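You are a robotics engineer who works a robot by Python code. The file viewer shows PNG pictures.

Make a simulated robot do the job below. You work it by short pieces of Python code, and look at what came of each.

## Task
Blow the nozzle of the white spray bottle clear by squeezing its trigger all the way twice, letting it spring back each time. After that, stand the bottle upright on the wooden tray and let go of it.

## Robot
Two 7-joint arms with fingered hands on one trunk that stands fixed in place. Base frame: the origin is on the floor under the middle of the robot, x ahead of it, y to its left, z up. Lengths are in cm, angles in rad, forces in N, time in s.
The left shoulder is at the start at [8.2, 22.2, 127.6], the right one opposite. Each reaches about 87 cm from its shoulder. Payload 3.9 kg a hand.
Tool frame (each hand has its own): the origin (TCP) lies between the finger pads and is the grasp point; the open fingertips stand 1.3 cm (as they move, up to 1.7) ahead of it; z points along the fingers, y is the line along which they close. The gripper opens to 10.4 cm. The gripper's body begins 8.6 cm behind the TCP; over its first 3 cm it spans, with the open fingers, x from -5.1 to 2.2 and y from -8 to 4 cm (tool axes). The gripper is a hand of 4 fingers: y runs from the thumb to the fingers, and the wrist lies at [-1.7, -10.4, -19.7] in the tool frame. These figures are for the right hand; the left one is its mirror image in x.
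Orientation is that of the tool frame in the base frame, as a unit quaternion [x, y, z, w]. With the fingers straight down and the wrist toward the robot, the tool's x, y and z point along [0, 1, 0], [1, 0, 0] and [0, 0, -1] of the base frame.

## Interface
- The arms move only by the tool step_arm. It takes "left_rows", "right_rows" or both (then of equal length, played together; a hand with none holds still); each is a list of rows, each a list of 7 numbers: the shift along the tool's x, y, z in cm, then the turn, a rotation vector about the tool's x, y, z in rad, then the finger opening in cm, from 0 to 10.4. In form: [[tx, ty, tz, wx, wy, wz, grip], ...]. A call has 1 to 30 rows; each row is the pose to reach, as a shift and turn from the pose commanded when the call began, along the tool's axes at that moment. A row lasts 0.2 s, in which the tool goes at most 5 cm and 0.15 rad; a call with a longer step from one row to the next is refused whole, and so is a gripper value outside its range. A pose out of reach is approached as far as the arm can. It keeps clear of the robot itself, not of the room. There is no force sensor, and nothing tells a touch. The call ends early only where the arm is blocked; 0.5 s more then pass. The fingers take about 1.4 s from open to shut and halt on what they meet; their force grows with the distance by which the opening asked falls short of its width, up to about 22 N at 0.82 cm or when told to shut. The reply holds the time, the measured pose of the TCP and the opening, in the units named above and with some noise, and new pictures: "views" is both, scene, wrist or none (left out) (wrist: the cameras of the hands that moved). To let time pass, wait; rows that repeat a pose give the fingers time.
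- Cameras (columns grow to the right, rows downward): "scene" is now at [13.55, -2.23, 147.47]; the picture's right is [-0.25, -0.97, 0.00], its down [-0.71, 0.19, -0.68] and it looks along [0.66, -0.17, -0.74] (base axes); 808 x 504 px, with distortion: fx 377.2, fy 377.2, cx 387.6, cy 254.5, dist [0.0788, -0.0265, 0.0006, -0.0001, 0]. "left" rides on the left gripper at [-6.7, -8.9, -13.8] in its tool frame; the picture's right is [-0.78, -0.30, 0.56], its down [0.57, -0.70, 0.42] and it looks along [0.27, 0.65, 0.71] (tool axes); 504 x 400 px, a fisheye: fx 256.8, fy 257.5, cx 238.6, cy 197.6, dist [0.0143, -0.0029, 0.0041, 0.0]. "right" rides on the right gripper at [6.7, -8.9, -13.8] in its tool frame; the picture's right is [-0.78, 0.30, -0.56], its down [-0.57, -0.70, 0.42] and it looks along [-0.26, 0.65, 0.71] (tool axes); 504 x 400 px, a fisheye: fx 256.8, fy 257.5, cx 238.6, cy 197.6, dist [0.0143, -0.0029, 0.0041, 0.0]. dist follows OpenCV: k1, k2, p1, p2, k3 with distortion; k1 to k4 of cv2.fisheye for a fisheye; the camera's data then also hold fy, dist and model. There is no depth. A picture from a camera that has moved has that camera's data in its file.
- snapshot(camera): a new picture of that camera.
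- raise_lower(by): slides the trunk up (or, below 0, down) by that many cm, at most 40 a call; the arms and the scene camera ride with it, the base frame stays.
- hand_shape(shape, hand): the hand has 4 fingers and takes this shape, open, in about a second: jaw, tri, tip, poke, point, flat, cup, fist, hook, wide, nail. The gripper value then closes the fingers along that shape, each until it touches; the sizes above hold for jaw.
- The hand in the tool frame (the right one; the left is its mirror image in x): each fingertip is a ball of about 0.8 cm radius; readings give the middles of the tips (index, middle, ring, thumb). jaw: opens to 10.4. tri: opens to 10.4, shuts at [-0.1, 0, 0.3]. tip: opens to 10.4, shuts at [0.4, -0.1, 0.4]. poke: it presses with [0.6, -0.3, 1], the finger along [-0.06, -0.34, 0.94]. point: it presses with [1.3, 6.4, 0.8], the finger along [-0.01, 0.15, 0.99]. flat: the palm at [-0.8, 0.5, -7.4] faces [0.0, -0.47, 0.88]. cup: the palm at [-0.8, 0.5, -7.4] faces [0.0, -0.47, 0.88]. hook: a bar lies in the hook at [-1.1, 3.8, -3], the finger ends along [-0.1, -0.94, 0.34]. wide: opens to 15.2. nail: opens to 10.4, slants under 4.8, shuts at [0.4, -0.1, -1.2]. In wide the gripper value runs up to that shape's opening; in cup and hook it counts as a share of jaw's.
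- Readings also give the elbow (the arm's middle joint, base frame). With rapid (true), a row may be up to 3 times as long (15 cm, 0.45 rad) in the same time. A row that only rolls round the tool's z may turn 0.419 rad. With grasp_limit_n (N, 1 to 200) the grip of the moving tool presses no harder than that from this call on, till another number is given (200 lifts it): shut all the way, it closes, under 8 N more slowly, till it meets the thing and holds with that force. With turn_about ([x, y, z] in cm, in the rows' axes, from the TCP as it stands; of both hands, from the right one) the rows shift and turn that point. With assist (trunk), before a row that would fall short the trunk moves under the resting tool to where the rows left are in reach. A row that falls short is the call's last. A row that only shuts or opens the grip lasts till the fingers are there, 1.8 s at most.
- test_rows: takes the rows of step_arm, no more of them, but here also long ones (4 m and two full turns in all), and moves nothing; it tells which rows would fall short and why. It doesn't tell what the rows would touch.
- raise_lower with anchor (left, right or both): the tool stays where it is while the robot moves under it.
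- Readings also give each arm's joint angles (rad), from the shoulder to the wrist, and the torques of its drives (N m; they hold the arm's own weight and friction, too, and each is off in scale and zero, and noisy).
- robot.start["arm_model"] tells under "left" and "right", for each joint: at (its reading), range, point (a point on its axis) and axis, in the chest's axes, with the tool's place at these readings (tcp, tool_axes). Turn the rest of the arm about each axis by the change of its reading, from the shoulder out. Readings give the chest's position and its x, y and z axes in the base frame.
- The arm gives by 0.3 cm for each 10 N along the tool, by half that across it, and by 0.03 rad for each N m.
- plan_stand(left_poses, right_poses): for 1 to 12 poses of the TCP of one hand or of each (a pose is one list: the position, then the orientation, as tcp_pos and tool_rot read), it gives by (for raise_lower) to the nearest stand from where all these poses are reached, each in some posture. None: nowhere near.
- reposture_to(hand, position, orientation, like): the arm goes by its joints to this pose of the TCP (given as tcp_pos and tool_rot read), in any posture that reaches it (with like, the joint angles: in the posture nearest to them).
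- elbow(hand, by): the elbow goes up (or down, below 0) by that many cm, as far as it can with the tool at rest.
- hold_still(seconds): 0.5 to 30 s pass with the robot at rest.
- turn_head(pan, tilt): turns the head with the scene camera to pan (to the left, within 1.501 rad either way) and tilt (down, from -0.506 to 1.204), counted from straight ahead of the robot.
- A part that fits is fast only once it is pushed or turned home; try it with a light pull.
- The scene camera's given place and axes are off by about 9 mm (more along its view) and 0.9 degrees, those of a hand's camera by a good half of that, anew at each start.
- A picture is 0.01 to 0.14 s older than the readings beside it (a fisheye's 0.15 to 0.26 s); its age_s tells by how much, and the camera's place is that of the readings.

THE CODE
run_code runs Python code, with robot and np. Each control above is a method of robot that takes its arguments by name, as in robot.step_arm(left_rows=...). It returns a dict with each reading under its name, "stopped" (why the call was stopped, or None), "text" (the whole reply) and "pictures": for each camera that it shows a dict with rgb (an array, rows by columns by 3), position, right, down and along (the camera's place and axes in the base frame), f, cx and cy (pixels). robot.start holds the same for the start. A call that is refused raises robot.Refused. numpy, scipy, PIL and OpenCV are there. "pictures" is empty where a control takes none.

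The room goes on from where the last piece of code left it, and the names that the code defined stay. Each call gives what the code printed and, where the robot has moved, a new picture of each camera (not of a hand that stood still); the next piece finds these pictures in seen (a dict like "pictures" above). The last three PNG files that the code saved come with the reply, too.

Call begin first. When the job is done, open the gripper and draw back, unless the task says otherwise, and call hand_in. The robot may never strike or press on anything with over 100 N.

Request:
begin()

```text
The code runs in /workdir/runs/start0.
time_s: 0.0
left_tcp_pos: [56.74, 21.3, 116.89]
left_tool_rot: [0.707, 0.707, 0.0, 0.0]
left_grip_width: 10.37
left_shape: jaw
left_fingertips: [[-1.19, 5.91, 0.3], [1.1, 6.03, 0.38], [3.55, 6.0, -0.04], [0.03, -5.92, 0.08]]
left_joint angles: [0.646, 0.73, -0.237, 2.143, 0.672, -1.861, 0.717]
left_joint torques: [12.83, 6.91, 6.83, 2.74, -0.97, 0.7, -0.09]
left_elbow: [26.44, 38.9, 112.49]
right_tcp_pos: [52.79, -30.14, 123.17]
right_tool_rot: [0.707, 0.707, 0.0, 0.0]
right_grip_width: 10.36
right_shape: jaw
right_fingertips: [[1.27, 5.86, 0.33], [-1.09, 6.0, 0.39], [-3.47, 5.94, -0.04], [-0.01, -6.02, 0.11]]
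right_joint angles: [0.534, 1.288, -0.021, 2.218, 1.208, -1.653, 0.766]
right_joint torques: [10.84, 9.01, 7.2, 0.65, -0.95, 0.55, 0.03]
right_elbow: [18.45, -49.23, 122.91]
trunk travel left (down, up): [-72.5, 21.5]
chest position: [0.02, -0.09, 127.23]
chest axes: [[1.0, -0.0002, -0.0002], [0.0002, 1.0, 0.0], [0.0002, 0.0, 1.0]]
head pan, tilt: [-0.255, 0.826]
at 0 s; pictures: scene, right, left
```

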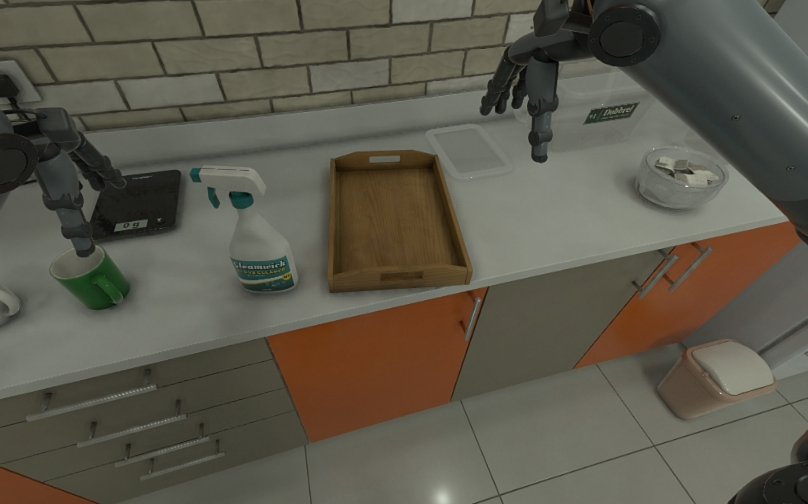

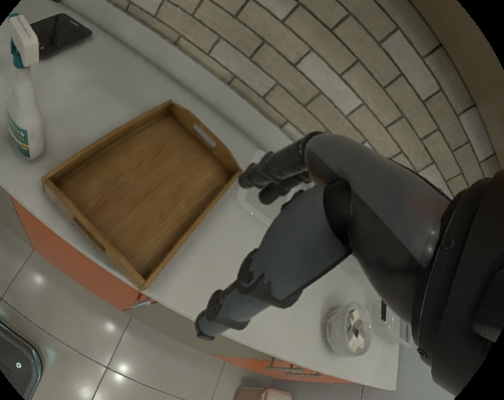

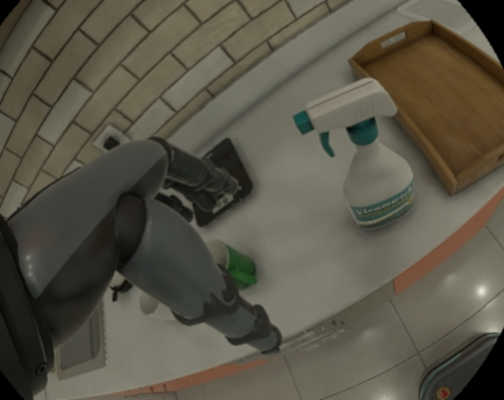

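```python
import numpy as np, cv2, json
from PIL import Image
st=robot.start
print(st.keys())
for k,v in st['pictures'].items():
    print(k,{a:(b if a!='rgb' else b.shape) for a,b in v.items()})
print(st['arm_model'])
def crop(p,box,s,name):
    im=Image.fromarray(p['rgb']).crop(box)
    im=im.resize((int(im.width*s),int(im.height*s)),Image.BICUBIC); im.save(name)
P=st['pictures']
crop(P['scene'],(170,140,330,310),6,'a.png')
crop(P['left'],(270,60,440,240),6,'b.png')
crop(P['right'],(0,0,120,170),6,'c.png')
```

```text
dict_keys(['stopped', 'text', 'time_s', 'left_tcp_pos', 'left_tool_rot', 'left_grip_width', 'left_shape', 'left_fingertips', 'left_joint angles', 'left_joint torques', 'left_elbow', 'right_tcp_pos', 'right_tool_rot', 'right_grip_width', 'right_shape', 'right_fingertips', 'right_joint angles', 'right_joint torques', 'right_elbow', 'trunk travel left (down, up)', 'chest position', 'chest axes', 'head pan, tilt', 'pictures', 'arm_model'])
scene {'position': array([ 13.55,  -2.23, 147.47]), 'right': array([-0.2521, -0.9677,  0.    ]), 'down': array([-0.7113,  0.1853, -0.678 ]), 'along': array([ 0.6561, -0.1709, -0.7351]), 'f': 377.2, 'cx': 387.6, 'cy': 254.5, 'fy': 377.2, 'dist': array([ 0.0788, -0.0265,  0.0006, -0.0001,  0.    ]), 'model': 'radial', 'age_s': 0.039, 'rgb': (504, 808, 3)}
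right {'position': array([ 43.88, -23.14, 136.81]), 'right': array([ 0.2969, -0.7756,  0.5571]), 'down': array([-0.7012, -0.5731, -0.4242]), 'along': array([ 0.6483, -0.2646, -0.714 ]), 'f': 256.8, 'cx': 238.6, 'cy': 197.6, 'fy': 257.5, 'dist': array([ 0.0143, -0.0029,  0.0041,  0.    ]), 'model': 'fisheye', 'age_s': 0.18, 'rgb': (400, 504, 3)}
left {'position': array([ 47.82,  14.59, 130.81]), 'right': array([-0.2965, -0.7765, -0.556 ]), 'down': array([-0.7018,  0.5721, -0.4245]), 'along': array([ 0.6477,  0.2644, -0.7146]), 'f': 256.8, 'cx': 238.6, 'cy': 197.6, 'fy': 257.5, 'dist': array([ 0.0143, -0.0029,  0.0041,  0.    ]), 'model': 'fisheye', 'age_s': 0.229, 'rgb': (400, 504, 3)}
{'left': {'at': [0.6463, 0.72885, -0.23789, 2.14292, 0.67195, -1.86104, 0.71681], 'range': [[-1.15192, 2.96706], [-0.40143, 2.56563], [-2.56563, 2.56563], [0.03491, 2.51327], [-2.86234, 2.86234], [-2.00713, 2.00713], [-3.00197, 3.00197]], 'point': [[6.98, 15.36, 0.01], [8.21, 22.19, 0.4], [12.97, 27.5, -4.55], [26.54, 38.82, -14.84], [33.68, 32.92, -8.36], [46.3, 22.98, 9.44], [49.61, 22.98, 5.05]], 'axis': [[0.0001, -0.9554, -0.2955], [0.7982, -0.178, 0.5755], [-0.5478, -0.6118, 0.5706], [0.0555, -0.7071, -0.705], [-0.4051, 0.6294, -0.6631], [-0.5246, -0.7541, -0.3951], [-0.6015, -0.0001, 0.7989]], 'slides': [False, False, False, False, False, False, False], 'tcp': [56.74, 21.3, -10.21], 'tool_axes': [[-0.0002, 1.0, 0.0], [1.0, 0.0002, -0.0004], [-0.0004, 0.0, -1.0]]}, 'right': {'at': [0.53372, 1.2884, -0.02112, 2.21831, 1.20707, -1.65213, 0.7655], 'range': [[-1.15192, 2.96706], [-0.40143, 2.56563], [-2.56563, 2.56563], [0.03491, 2.51327], [-2.86234, 2.86234], [-2.00713, 2.00713], [-3.00197, 3.00197]], 'point': [[6.98, -15.35, 0.01], [8.02, -22.22, 0.28], [10.45, -30.35, -1.5], [18.71, -48.87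, -4.26], [26.66, -43.28, 1.51], [42.23, -31.71, 15.6], [45.54, -31.7, 11.21]], 'axis': [[-0.0001, -0.9553, 0.2956], [-0.8608, -0.1504, -0.4862], [0.2798, -0.9378, -0.2054], [-0.4068, -0.3097, 0.8594], [0.5248, 0.6908, 0.4974], [0.5541, -0.7208, 0.4165], [0.6014, 0.0008, -0.7989]], 'slides': [False, False, False, False, False, False, False], 'tcp': [52.66, -30.01, -4.05], 'tool_axes': [[-0.0007, 1.0, 0.0004], [1.0, 0.0007, -0.0005], [-0.0005, 0.0004, -1.0]]}}
at 0 s; pictures: a.png, b.png, c.png
```

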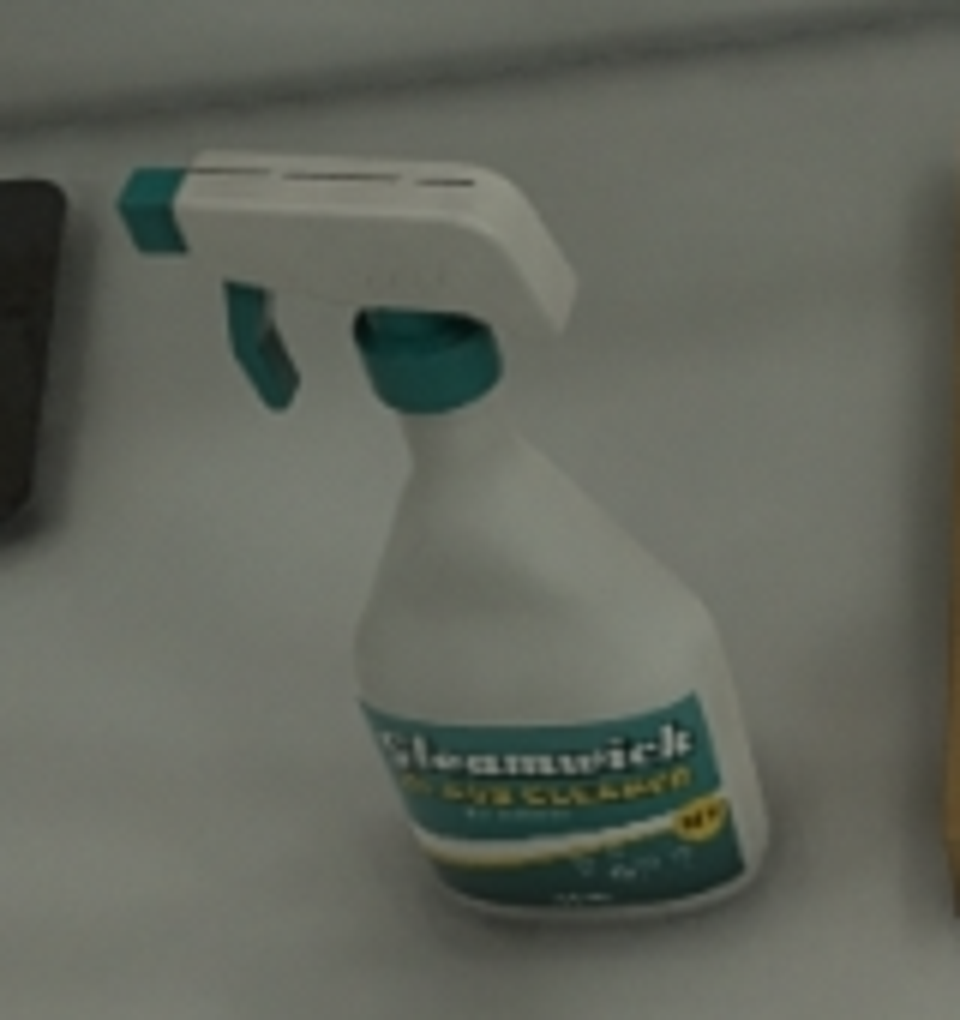

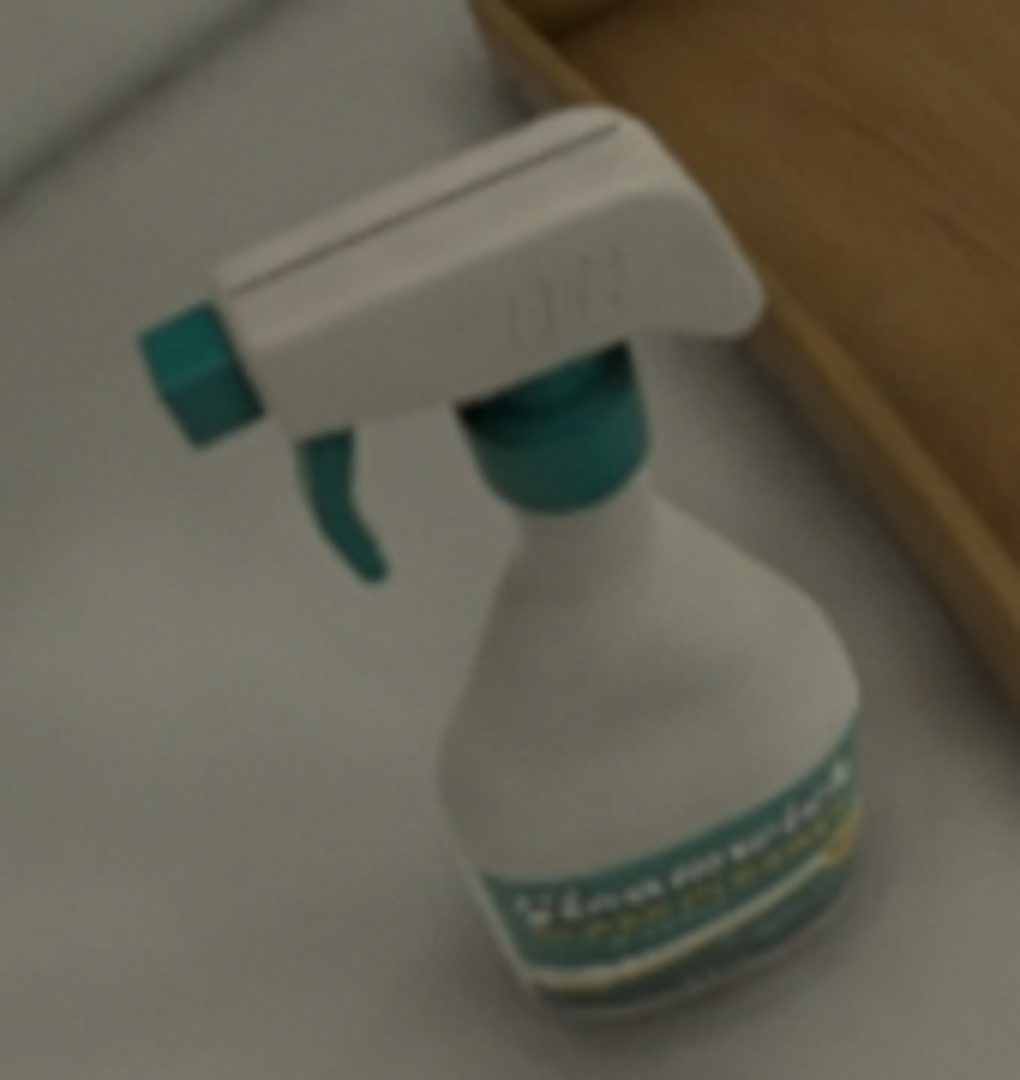

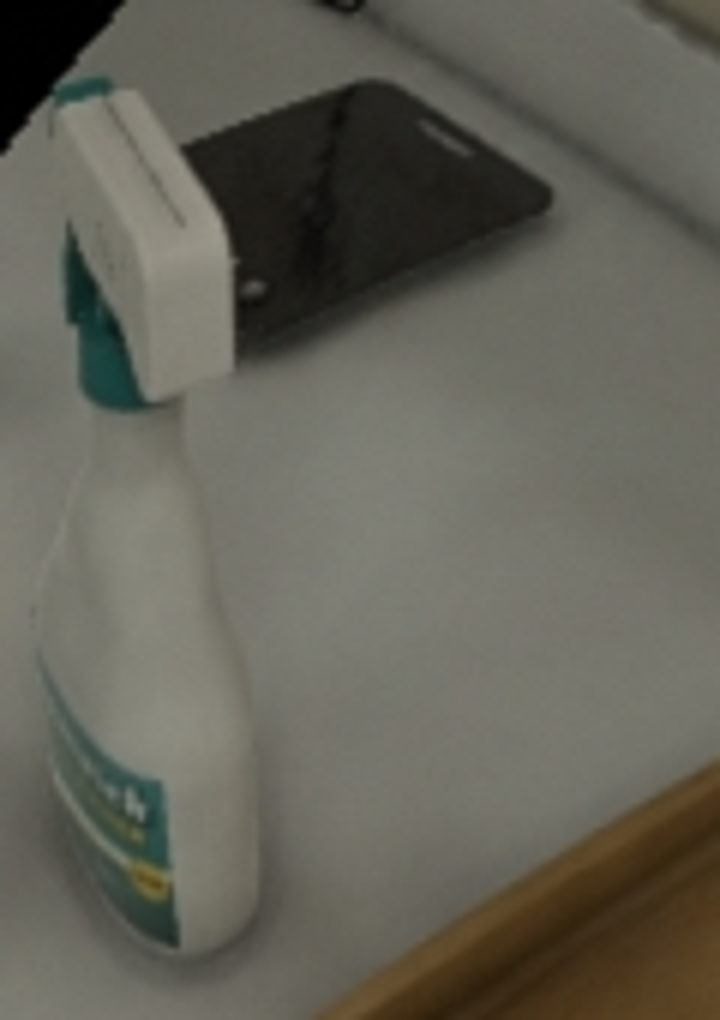

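```python
from scipy.spatial.transform import Rotation as Rot
def K(p): return np.array([[p['f'],0,p['cx']],[0,p.get('fy',p['f']),p['cy']],[0,0,1.]])
def ray(p,u,v):
    pt=np.array([[[u,v]]],float)
    if p['model']=='fisheye': n=cv2.fisheye.undistortPoints(pt,K(p),np.array(p['dist'],float))[0,0]
    else: n=cv2.undistortPoints(pt,K(p),np.array(p['dist'],float))[0,0]
    d=n[0]*p['right']+n[1]*p['down']+p['along']
    return np.array(p['position'],float),d/np.linalg.norm(d)
def proj(p,X):
    X=np.atleast_2d(np.array(X,float))-p['position']
    C=np.stack([X@p['right'],X@p['down'],X@p['along']],1)
    if p['model']=='fisheye':
        uv,_=cv2.fisheye.projectPoints(C[None],np.zeros(3),np.zeros(3),K(p),np.array(p['dist'],float)); return uv[0]
    uv,_=cv2.projectPoints(C,np.zeros(3),np.zeros(3),K(p),np.array(p['dist'],float)); return uv[:,0]
def tri(obs):
    A=np.zeros((3,3));b=np.zeros(3);R=[]
    for p,u,v in obs:
        o,d=ray(p,u,v);M=np.eye(3)-np.outer(d,d);A+=M;b+=M@o;R.append((o,d))
    X=np.linalg.solve(A,b)
    return X.round(2),[round(float(np.linalg.norm(np.cross(X-o,d))),2) for o,d in R]
def onz(p,u,v,z):
    o,d=ray(p,u,v);return (o+d*(z-o[2])/d[2]).round(2)
S,L,R=P['scene'],P['left'],P['right']
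def s_(x,y): return (S,170+x/6-.5,140+y/6-.5)
def l_(x,y): return (L,270+x/6-.5,60+y/6-.5)
def r_(x,y): return (R,x/6-.5,y/6-.5)
print('seam rear',tri([s_(474,183),l_(618,126),r_(186,226)]))
print('seam front',tri([s_(188,171),l_(232,296),r_(106,97)]))
print('trig tip',tri([s_(283,405),l_(375,578)]))
print('nozzle top far',tri([s_(135,170),l_(140,340)]))
print('nozzle top near',tri([s_(118,207),l_(165,388)]))
print('nozzle bot near',tri([s_(140,252),l_(200,446)]))
print('trig top',tri([s_(224,283),l_(297,442)]))
print('tail near',tri([s_(560,333),l_(745,337),r_(150,402)]))
print('label topright',tri([s_(695,692),r_(164,782)]))
print('label botright',tri([s_(745,868),r_(180,946)]))
print('label topleft',tri([s_(358,697),l_(482,875)]))
print('tray near left',tri([(S,329,279),(L,455,180),(R,43,179)]))
print('tray near right',tri([(S,472,269),(R,144,281)]))
print('tray far left',tri([(S,331,159),(L,350,60),(R,170,100)]))
print('tray far right',tri([(S,437,155),(L,432,20),(R,241,170)]))
crop(S,(310,130,500,310),5,'a.png')
crop(R,(30,80,260,300),4,'b.png')
crop(L,(330,0,504,210),5,'c.png')
```

```text
seam rear (array([ 64.44,   4.87, 114.7 ]), [0.77, 0.53, 0.5])
seam front (array([ 66.35,  11.36, 114.76]), [0.84, 0.61, 0.43])
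trig tip (array([ 63.82,  11.52, 109.54]), [0.27, 0.27])
nozzle top far (array([ 64.5 ,  12.67, 116.27]), [0.22, 0.22])
nozzle top near (array([ 63.32,  12.93, 116.22]), [0.33, 0.33])
nozzle bot near (array([ 63.43,  12.95, 114.85]), [0.31, 0.31])
trig top (array([ 63.7 ,  11.61, 113.48]), [0.27, 0.27])
tail near (array([ 63.1 ,   4.11, 110.67]), [0.5, 0.47, 0.42])
label topright (array([63.39,  3.92, 96.62]), [0.14, 0.14])
label botright (array([63.17,  3.89, 88.19]), [0.23, 0.23])
label topleft (array([62.97, 12.49, 99.75]), [0.35, 0.35])
tray near left (array([59.23, -3.76, 92.94]), [0.93, 0.57, 0.57])
tray near right (array([ 55.47, -29.76,  91.93]), [0.21, 0.21])
tray far left (array([ 96.47, -10.46,  93.39]), [1.31, 0.62, 0.8])
tray far right (array([ 90.82, -36.07,  93.97]), [0.81, 0.32, 0.64])
at 0 s; pictures: a.png, b.png, c.png
```

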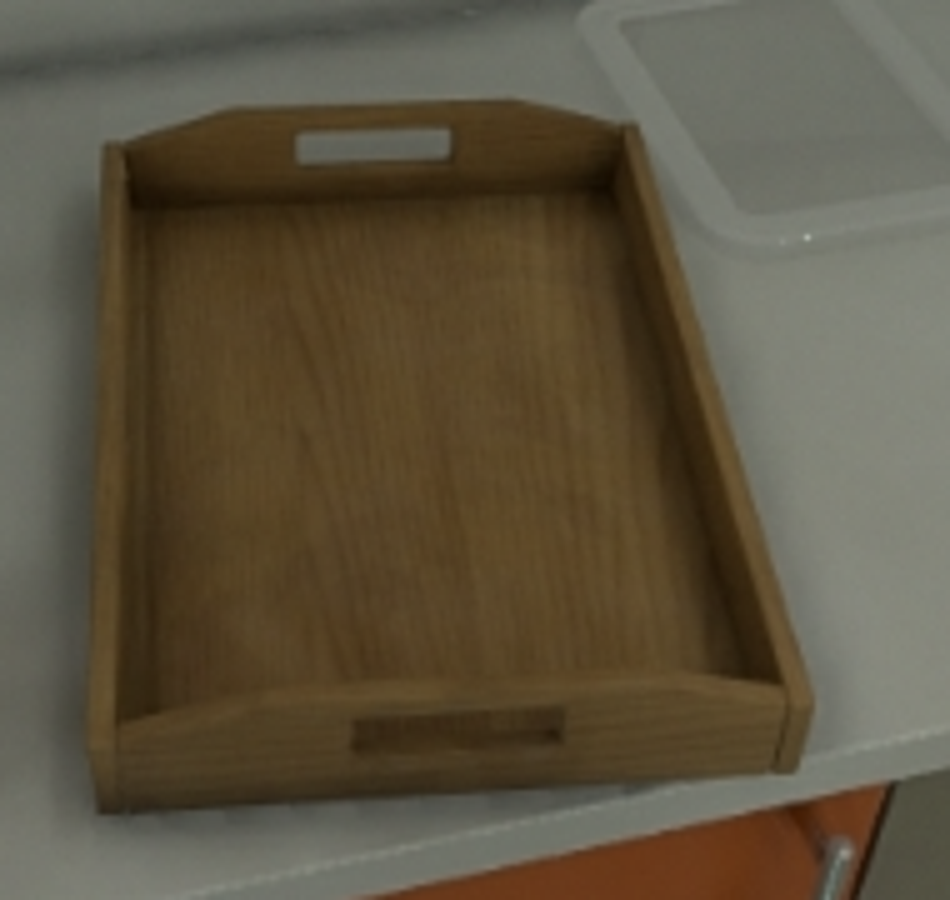

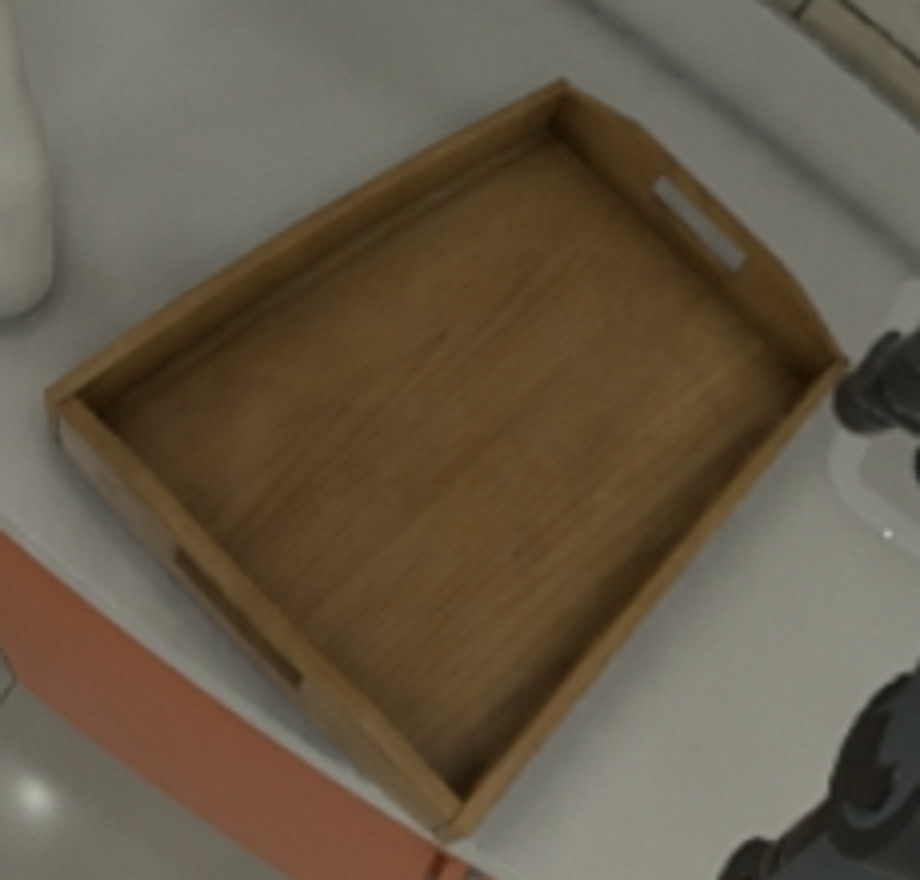

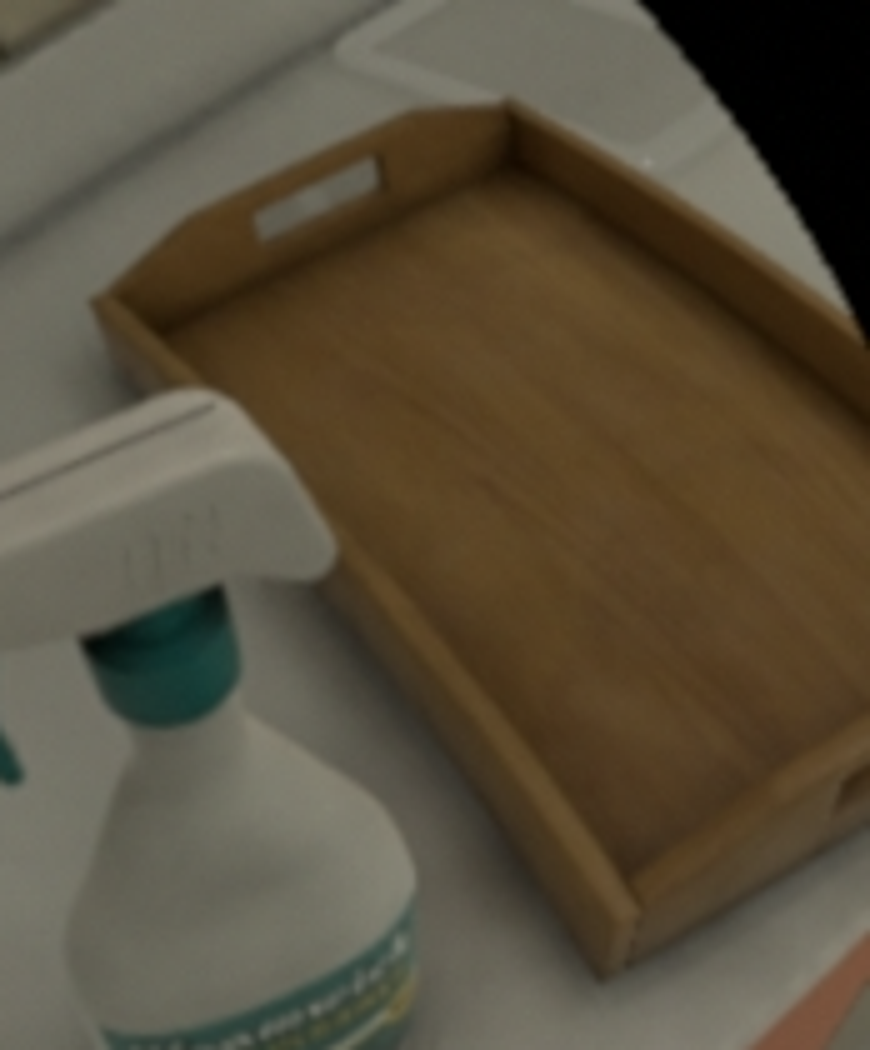

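```python
from scipy.optimize import least_squares
AM=st['arm_model']
def fk(h,q,chest=(0,0,127.23)):
    m=AM[h];Rm=np.eye(3);t=np.zeros(3);pts=[]
    for i in range(7):
        a=np.array(m['axis'][i]);a=a/np.linalg.norm(a);p=np.array(m['point'][i])
        pts.append(Rm@p+t+chest)
        Ri=Rot.from_rotvec(a*(q[i]-m['at'][i])).as_matrix()
        t=t+Rm@(p-Ri@p);Rm=Rm@Ri
    return Rm@np.array(m['tcp'])+t+chest, Rm@np.array(m['tool_axes']).T, np.array(pts)
def ik(h,pos,Rm,q0,chest=(0,0,127.23),w=0.02):
    rg=np.array(AM[h]['range'])
    def f(q):
        p,Rr,_=fk(h,q,chest)
        return np.r_[p-pos,30*Rot.from_matrix(Rr@Rm.T).as_rotvec(),w*(q-q0)]
    s=least_squares(f,np.clip(q0,rg[:,0]+.06,rg[:,1]-.06),bounds=(rg[:,0]+.05,rg[:,1]-.05))
    return s.x,np.linalg.norm(s.fun[:6])
def ori(h,yaw,pitch=0,roll=0):
    # tool z heading yaw (deg), pitched down by pitch, index finger up
    y,p=np.radians([yaw,pitch])
    z=np.array([np.cos(y)*np.cos(p),np.sin(y)*np.cos(p),-np.sin(p)])
    up=np.array([np.cos(y)*np.sin(p),np.sin(y)*np.sin(p),np.cos(p)])
    x=up if h=='right' else -up
    return np.stack([x,np.cross(z,x),z],1)@Rot.from_rotvec([0,0,np.radians(roll)]).as_matrix()
last=st
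def pose(h,r=None):
    r=r or last
    return np.array(r[h+'_tcp_pos'],float),Rot.from_quat(r[h+'_tool_rot']).as_matrix()
def mkrows(p0,R0,p1,R1,g0,g1,v=2.5,w=0.1,n=None):
    d=R0.T@(np.array(p1)-p0);rv=Rot.from_matrix(R0.T@R1).as_rotvec()
    n=n or int(max(1,np.ceil(np.linalg.norm(d)/v),np.ceil(np.linalg.norm(rv)/w)))
    return [[*map(float,d*k/n),*map(float,rv*k/n),float(g0+(g1-g0)*k/n)] for k in range(1,n+1)]
np.set_printoptions(precision=2,suppress=True,linewidth=160)
for h,pos,Rm in [('left',(64,9,110),ori('left',-12,0)),('left',(52,11,110),ori('left',-12,0)),('left',(64,9,110),ori('left',-12,20)),('right',(65,8,98),ori('right',78,20)),('right',(63,-4,103),ori('right',78,20)),('right',(72,-18,100),ori('right',60,25))]:
    q,e=ik(h,np.array(pos),Rm,np.array(st[h+'_joint angles']))
    print(h,pos,q,round(e,3),'elbow',fk(h,q)[2][3],'wrist',fk(h,q)[2][5])
    p0,R0=pose(h)
    rows=mkrows(p0,R0,pos,Rm,10.4,10.4,v=4,w=.14)
    print(len(rows),robot.test_rows(**{h+'_rows':rows})['text'])
```

```text
left (64, 9, 110) [ 0.21  0.06 -0.58  1.61 -1.31 -1.1   2.95] 0.0 elbow [15.76 22.18 99.44] wrist [ 42.61   2.87 108.32]
15 every row is in reach
left fingertips at the last pose, as now bent (base frame): [[65.5, 14.7, 111.3], [65.7, 14.8, 109.0], [65.3, 14.9, 106.6], [62.9, 3.1, 110.1]]
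left (52, 11, 110) [-0.03  0.3  -0.79  2.   -1.32 -1.29  2.95] 0.0 elbow [ 8.15 28.97 98.97] wrist [ 30.61   4.87 108.32]
15 every row is in reach
left fingertips at the last pose, as now bent (base frame): [[53.5, 16.7, 111.3], [53.7, 16.8, 109.0], [53.3, 16.9, 106.6], [50.9, 5.1, 110.1]]
left (64, 9, 110) [ 0.49  0.33 -0.81  1.78 -0.68 -1.56  2.67] 0.0 elbow [ 23.32  28.35 103.57] wrist [ 43.2    2.74 115.14]
13 every row is in reach
left fingertips at the last pose, as now bent (base frame): [[65.9, 14.6, 111.1], [65.3, 14.9, 108.9], [64.1, 15.1, 106.8], [62.9, 3.1, 110.1]]
right (65, 8, 98) [ 0.28 -0.07 -0.37  1.54  0.45 -0.56  0.95] 0.0 elbow [ 17.53 -18.77 100.24] wrist [ 50.83  -8.45 103.14]
12 every row is in reach
right fingertips at the last pose, as now bent (base frame): [[70.8, 7.6, 99.0], [70.7, 6.9, 96.8], [70.4, 5.8, 94.7], [59.0, 9.5, 98.0]]
right (63, -4, 103) [ 0.19  0.26 -0.29  1.87  0.7  -0.7   0.99] 0.0 elbow [ 15.64 -28.58 100.13] wrist [ 48.83 -20.45 108.14]
9 every row is in reach
right fingertips at the last pose, as now bent (base frame): [[68.8, -4.4, 104.0], [68.7, -5.1, 101.8], [68.4, -6.3, 99.7], [57.0, -2.5, 103.0]]
right (72, -18, 100) [ 0.3   0.26 -0.1   1.59  0.55 -0.65  1.05] 0.0 elbow [ 19.08 -28.77 101.43] wrist [ 53.7  -28.82 106.78]
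9 every row is in reach
right fingertips at the last pose, as now bent (base frame): [[77.4, -20.1, 100.9], [77.0, -20.9, 98.8], [76.2, -22.1, 96.8], [66.7, -14.8, 99.9]]
at 0 s; pictures: scene
```

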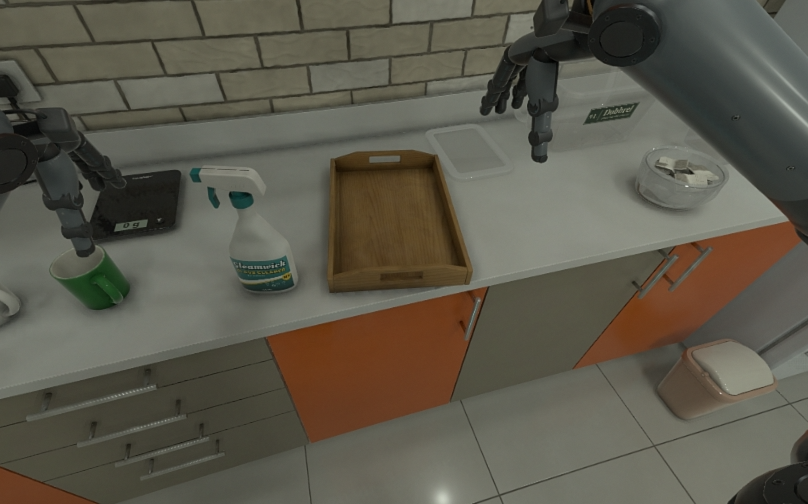

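```python
cmd={h:pose(h,st) for h in('left','right')}
grip={'left':10.4,'right':10.4}
views=[]
def keep(r,tag=''):
    for c,p in r['pictures'].items():
        views.append(dict(cam=c,p=p,r={k:v for k,v in r.items() if k!='pictures'},tag=tag))
keep(st,'start')
def rep(r,hs=('left','right')):
    print('t',r['time_s'],'stopped',r['stopped'])
    for h in hs:
        print(' ',h,r[h+'_tcp_pos'],r[h+'_tool_rot'],'g',r[h+'_grip_width'],'q',r[h+'_joint angles'],'tq',r[h+'_joint torques'])
def go(h,pos=None,Rm=None,g=None,v=2.5,w=0.1,n=None,extra=0,quiet=False,**kw):
    global last
    p0,R0=cmd[h]
    pos=p0 if pos is None else np.array(pos,float); Rm=R0 if Rm is None else Rm
    g=grip[h] if g is None else g
    rows=mkrows(p0,R0,pos,Rm,grip[h],g,v,w,n); rows+= [rows[-1]]*extra
    r=robot.step_arm(**{h+'_rows':rows},**kw); last=r
    cmd[h]=(pos,Rm); grip[h]=g
    pm,Rmm=pose(h,r)
    e=np.linalg.norm(pm-pos);er=np.linalg.norm(Rot.from_matrix(Rmm@Rm.T).as_rotvec())
    if not quiet: rep(r,[h]); print('  err',(pm-pos),round(er,3))
    if r['stopped'] or e>1.0 or er>0.08:
        print(r['text']); raise RuntimeError('off pose')
    return r
def snap(cams=('scene','left','right'),tag='',store=True):
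    out={}
    for c in cams:
        r=robot.snapshot(camera=c); out[c]=r['pictures'][c]
        if store:
            views.append(dict(cam=c,p=out[c],r={k:v for k,v in last.items() if k!='pictures'},tag=tag))
    return out
go('left',(50,21,119),ori('left',-15,60,0) if False else Rot.from_rotvec([0,0,-0.5]).as_matrix()@cmd['left'][1],extra=2); snap(['left'],'L1')
go('left',(48,18,117),ori('left',-12,35),extra=2); snap(['left'],'L2')
go('left',(48,14,112),ori('left',-12,10),extra=2); o=snap(['left'],'L3')
```

```text
t 1.8 stopped None
  left [50.09, 21.12, 119.09] [0.86, 0.511, 0.001, -0.001] g 10.37 q [0.517, 0.946, -0.026, 2.327, 1.182, -1.719, 0.41] tq [11.21, 7.55, 6.63, 1.66, -0.82, 0.72, -0.06]
  err [0.09 0.12 0.09] 0.003
t 4.2 stopped None
  left [49.08, 19.73, 118.18] [0.593, 0.77, -0.024, 0.233] g 10.37 q [0.354, -0.154, -0.04, 2.512, -0.157, -1.876, 0.407] tq [9.22, 1.53, -0.55, 2.79, -0.01, 1.03, -0.17]
  err [1.08 1.73 1.18] 1.137
time_s: 4.2
left_tcp_pos: [49.08, 19.73, 118.18]
left_tool_rot: [0.593, 0.77, -0.024, 0.233]
left_grip_width: 10.37
left_shape: jaw
left_fingertips: [[-1.19, 5.91, 0.3], [1.1, 6.03, 0.38], [3.55, 6.0, -0.04], [0.03, -5.92, 0.08]]
left_joint angles: [0.354, -0.154, -0.04, 2.512, -0.157, -1.876, 0.407]
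left_joint torques: [9.22, 1.53, -0.55, 2.79, -0.01, 1.03, -0.17]
left_elbow: [19.23, 16.93, 101.51]
left hand out of reach, approached as far as the arm can: row 10 (row 10: the arm would meet the robot's body; short by 0.1 cm and 0.07 rad)
right_tcp_pos: [52.81, -30.1, 123.17]
right_tool_rot: [0.707, 0.707, 0.0, -0.001]
right_grip_width: 10.36
right_shape: jaw
right_fingertips: [[1.27, 5.86, 0.33], [-1.09, 6.0, 0.39], [-3.47, 5.94, -0.04], [-0.01, -6.02, 0.11]]
right_joint angles: [0.534, 1.288, -0.021, 2.218, 1.206, -1.651, 0.764]
right_joint torques: [10.55, 8.79, 7.25, 0.8, -1.04, 0.48, 0.03]
right_elbow: [18.76, -48.86, 122.99]
left joints allow a turn about the tool's z of: [0.0, 0.0]
trunk travel left (down, up): [-72.5, 21.5]
chest position: [0.02, -0.04, 127.25]
chest axes: [[1.0, 0.0, -0.0002], [0.0, 1.0, -0.0004], [0.0002, 0.0004, 1.0]]
head pan, tilt: [-0.255, 0.826]
Traceback (most recent call last):
  File "code4", line 35, in <module>
    go('left',(48,18,117),ori('left',-12,35),extra=2); snap(['left'],'L2')
    ~~^^^^^^^^^^^^^^^^^^^^^^^^^^^^^^^^^^^^^^^^^^^^^^^
  File "code4", line 25, in go
    print(r['text']); raise RuntimeError('off pose')
                      ^^^^^^^^^^^^^^^^^^^^^^^^^^^^^^
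RuntimeError: off pose
at 4 s; pictures: scene, left
```

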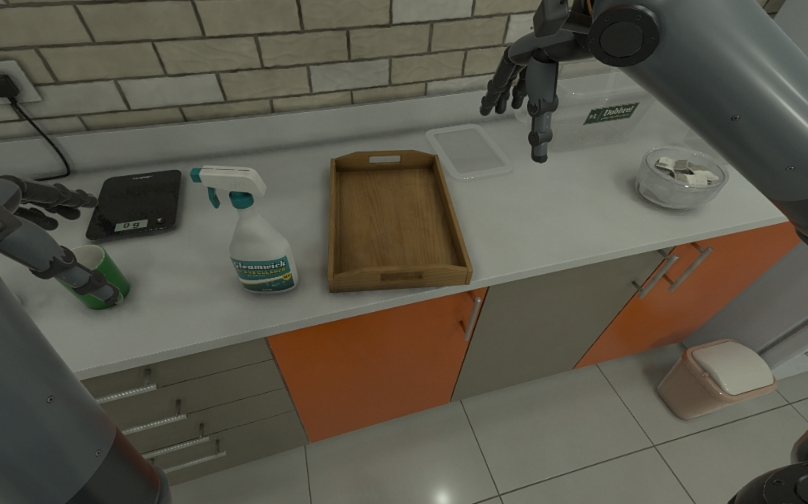

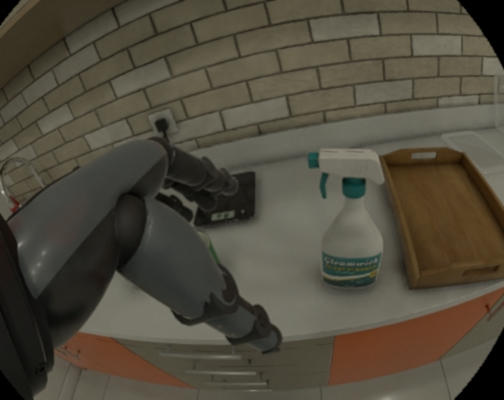

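```python
cmd['left']=pose('left',last)
snap(['left'],'L2')
def test(h,wps,g=None):
    p0,R0=cmd[h];rows=[]
    for pos,Rm in wps:
        rows.append([*map(float,R0.T@(np.array(pos)-p0)),*map(float,Rot.from_matrix(R0.T@Rm).as_rotvec()),grip[h] if g is None else g])
    return robot.test_rows(**{h+'_rows':rows})['text']
for wps in [[((54,22,116),cmd['left'][1]),((54,22,114),ori('left',-12,20)),((52,14,112),ori('left',-12,10)),((64,9,110),ori('left',-12,10))],
            [((54,22,114),ori('left',-12,20)),((52,14,112),ori('left',-12,0)),((64,9,110),ori('left',-12,0))],
            [((53,20,113),ori('left',-20,10)),((48,14,110),ori('left',-12,0)),((64,9,110),ori('left',-12,0))]]:
    print(test('left',wps))
rng=np.random.default_rng(0);rg=np.array(AM['left']['range'])
sols=[]
for i in range(25):
    q,e=ik('left',np.array((64,9,110.)),ori('left',-12,10),rng.uniform(rg[:,0],rg[:,1]),w=0.001)
    if e<0.05: sols.append(np.r_[q,fk('left',q)[2][3]])
print(np.array(sorted(sols,key=lambda s:s[-1])))
```

```text
every row is in reach
left fingertips at the last pose, as now bent (base frame): [[65.8, 14.6, 111.1], [65.5, 14.7, 108.8], [64.7, 14.9, 106.5], [62.9, 3.0, 110.0]]
left hand would fall short: row 1, 2, 3 (row 1: the arm would meet the robot's body; short by 6.8 cm and 1.239 rad; another posture of the arm reaches the last pose; with assist the robot looks for a place from which the rows are in reach)
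left fingertips at the last pose, as now bent (base frame): [[65.6, 14.6, 111.2], [65.7, 14.7, 108.9], [65.3, 14.8, 106.5], [62.9, 3.0, 110.0]]
left hand would fall short: row 1, 2, 3 (row 1: the arm would meet the robot's body; short by 6.5 cm and 1.257 rad; another posture of the arm reaches the last pose; with assist the robot looks for a place from which the rows are in reach)
left fingertips at the last pose, as now bent (base frame): [[65.6, 14.6, 111.2], [65.7, 14.7, 108.9], [65.3, 14.8, 106.5], [62.9, 3.0, 110.0]]
[[  0.22   0.01  -0.56   1.68  -1.15  -1.16   2.66  15.95  20.6   99.55]
 [  0.11  -0.25  -0.4    1.66  -1.37  -0.94   2.58  12.48  13.98  99.91]
 [  0.06  -0.35  -0.34   1.65  -1.46  -0.85   2.56  11.37  11.36 100.66]
 [  0.33   0.24  -0.52   2.01   2.31   1.36  -0.71  19.45  27.1  101.22]
 [  0.54   0.46  -0.95   1.75  -0.73  -1.54   2.95  24.38  31.31 105.27]
 [  0.54   0.46  -0.95   1.75  -0.73  -1.54   2.95  24.38  31.31 105.27]
 [  0.54   0.46  -0.95   1.75  -0.73  -1.54   2.95  24.38  31.31 105.27]
 [  0.66   0.59  -0.81   1.98   2.63   1.65  -0.4   27.29  34.25 109.31]
 [  0.96   0.72  -1.42   1.84  -0.3   -1.75  -2.95  31.56  35.37 116.1 ]
 [  0.96   0.72  -1.42   1.84  -0.3   -1.75  -2.95  31.56  35.37 116.1 ]
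 [  1.08   0.75  -1.54   1.86  -0.2   -1.78  -2.86  32.86  35.34 118.92]
 [  1.65   0.7   -1.8    1.83  -2.81   1.74   0.44  36.79  29.31 133.27]
 [  1.65   0.7   -1.8    1.83  -2.81   1.74   0.44  36.79  29.31 133.27]]
at 4 s; pictures: scene
```

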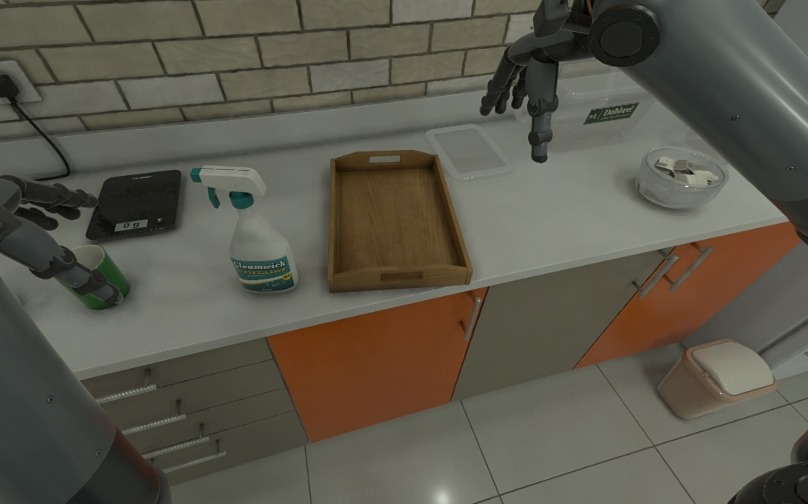

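```python
_go=go
def go(h,pos=None,Rm=None,g=None,check=True,**kw):
    if check and (pos is not None or Rm is not None):
        t=test(h,[(cmd[h][0] if pos is None else pos,cmd[h][1] if Rm is None else Rm)])
        if 'every row is in reach' not in t:
            print(t); raise RuntimeError('would fall short')
    return _go(h,pos,Rm,g,**kw)
go('left',(54,22,116),extra=2); snap(['left'],'L3')
go('left',(54,22,114),ori('left',-12,20),extra=2); snap(['left'],'L4')
go('left',(52,14,112),ori('left',-12,10),extra=2); o=snap(['left'],'L5')
crop(views[-2]['p'],(0,0,504,400),2,'a.png')
crop(views[-1]['p'],(0,0,504,400),2,'b.png')
```

```text
t 5.5 stopped None
  left [54.07, 21.9, 115.99] [0.593, 0.771, -0.025, 0.232] g 10.37 q [0.333, 0.049, 0.023, 2.375, 0.056, -1.726, 0.527] tq [9.13, 2.1, 0.34, 4.62, -0.47, 1.22, -0.11]
  err [ 0.07 -0.1  -0.01] 0.003
t 8.7 stopped None
  left [54.0, 21.88, 113.89] [0.086, 0.816, -0.06, 0.568] g 10.37 q [-0.051, 0.194, -0.45, 2.292, -0.829, -1.299, 2.183] tq [5.63, 1.5, 2.15, 6.66, -1.08, 0.96, -0.25]
  err [ 0.   -0.12 -0.11] 0.006
t 10.2 stopped None
  left [52.02, 14.02, 111.81] [0.08, 0.762, -0.067, 0.639] g 10.37 q [-0.093, 0.22, -0.696, 2.157, -1.166, -1.265, 2.59] tq [4.43, 0.18, 2.4, 6.74, -1.15, 0.71, -0.21]
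  err [ 0.02  0.02 -0.19] 0.001
at 10 s; pictures: scene, left, a.png, b.png
```

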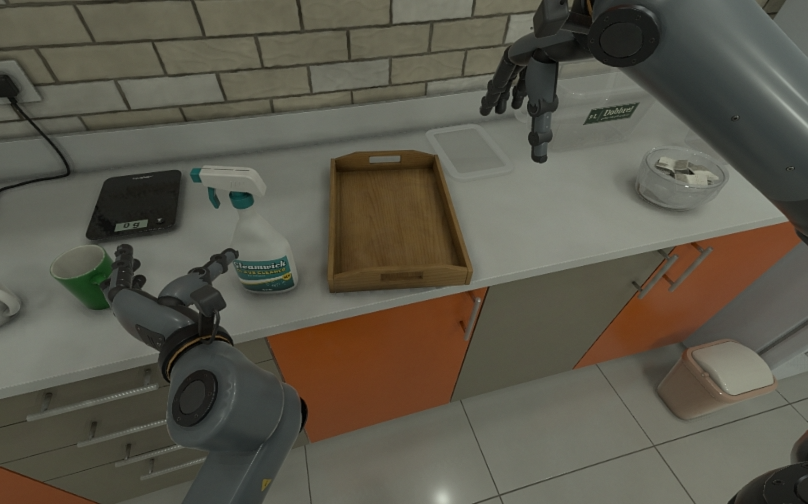

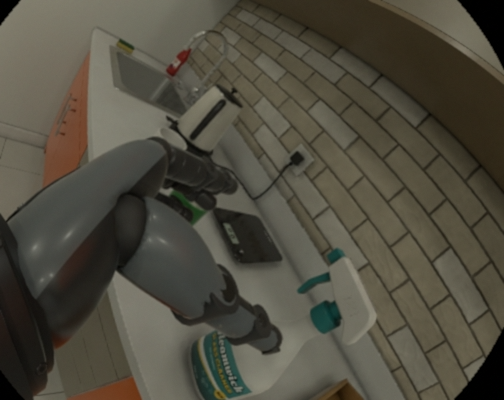

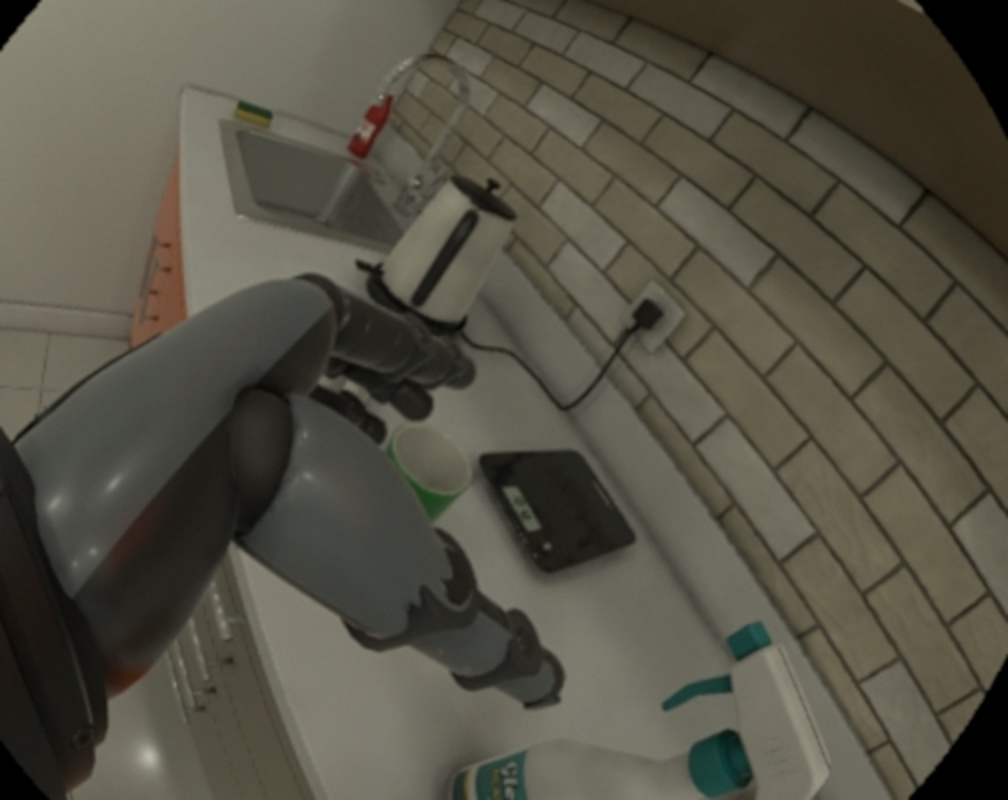

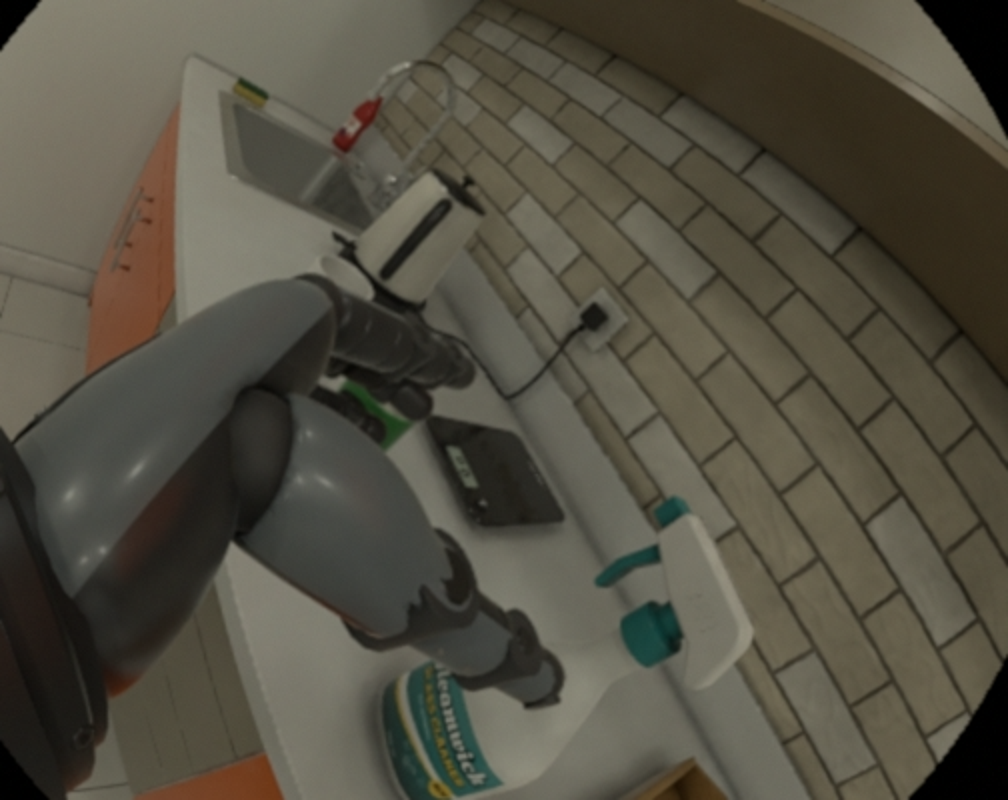

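```python
snap(['scene'],'S2')
go('right',(60,-24,118),ori('right',85,60),extra=2); snap(['right'],'R1')
go('right',(62,-18,112),ori('right',95,35),extra=2); snap(['right'],'R2')
go('right',(62,-10,108),ori('right',80,20),extra=2); snap(['right'],'R3')
for n,v in zip('abc',views[-3:]): crop(v['p'],(0,0,504,400),2,n+'.png')
```

```text
t 12.0 stopped None
  right [59.99, -23.84, 118.2] [0.711, 0.653, 0.192, -0.177] g 10.37 q [0.483, 1.007, -0.073, 2.04, 1.162, -1.353, 0.927] tq [12.31, 8.65, 7.24, 3.83, -0.67, 0.85, 0.01]
  err [-0.01  0.16  0.2 ] 0.005
t 13.6 stopped None
  right [62.05, -17.92, 111.96] [0.599, 0.654, 0.312, -0.342] g 10.37 q [0.394, 0.745, -0.054, 1.848, 1.4, -1.121, 0.67] tq [13.05, 8.36, 5.87, 6.17, -0.23, 0.85, -0.03]
  err [ 0.05  0.08 -0.04] 0.003
t 15.1 stopped None
  right [61.85, -9.81, 108.08] [0.627, 0.527, 0.439, -0.37] g 10.37 q [0.192, 0.476, -0.199, 1.998, 0.935, -0.777, 1.016] tq [12.07, 4.48, 4.36, 8.02, -0.33, 0.93, -0.12]
  err [-0.15  0.19  0.08] 0.003
at 15 s; pictures: scene, right, a.png, b.png, c.png
```

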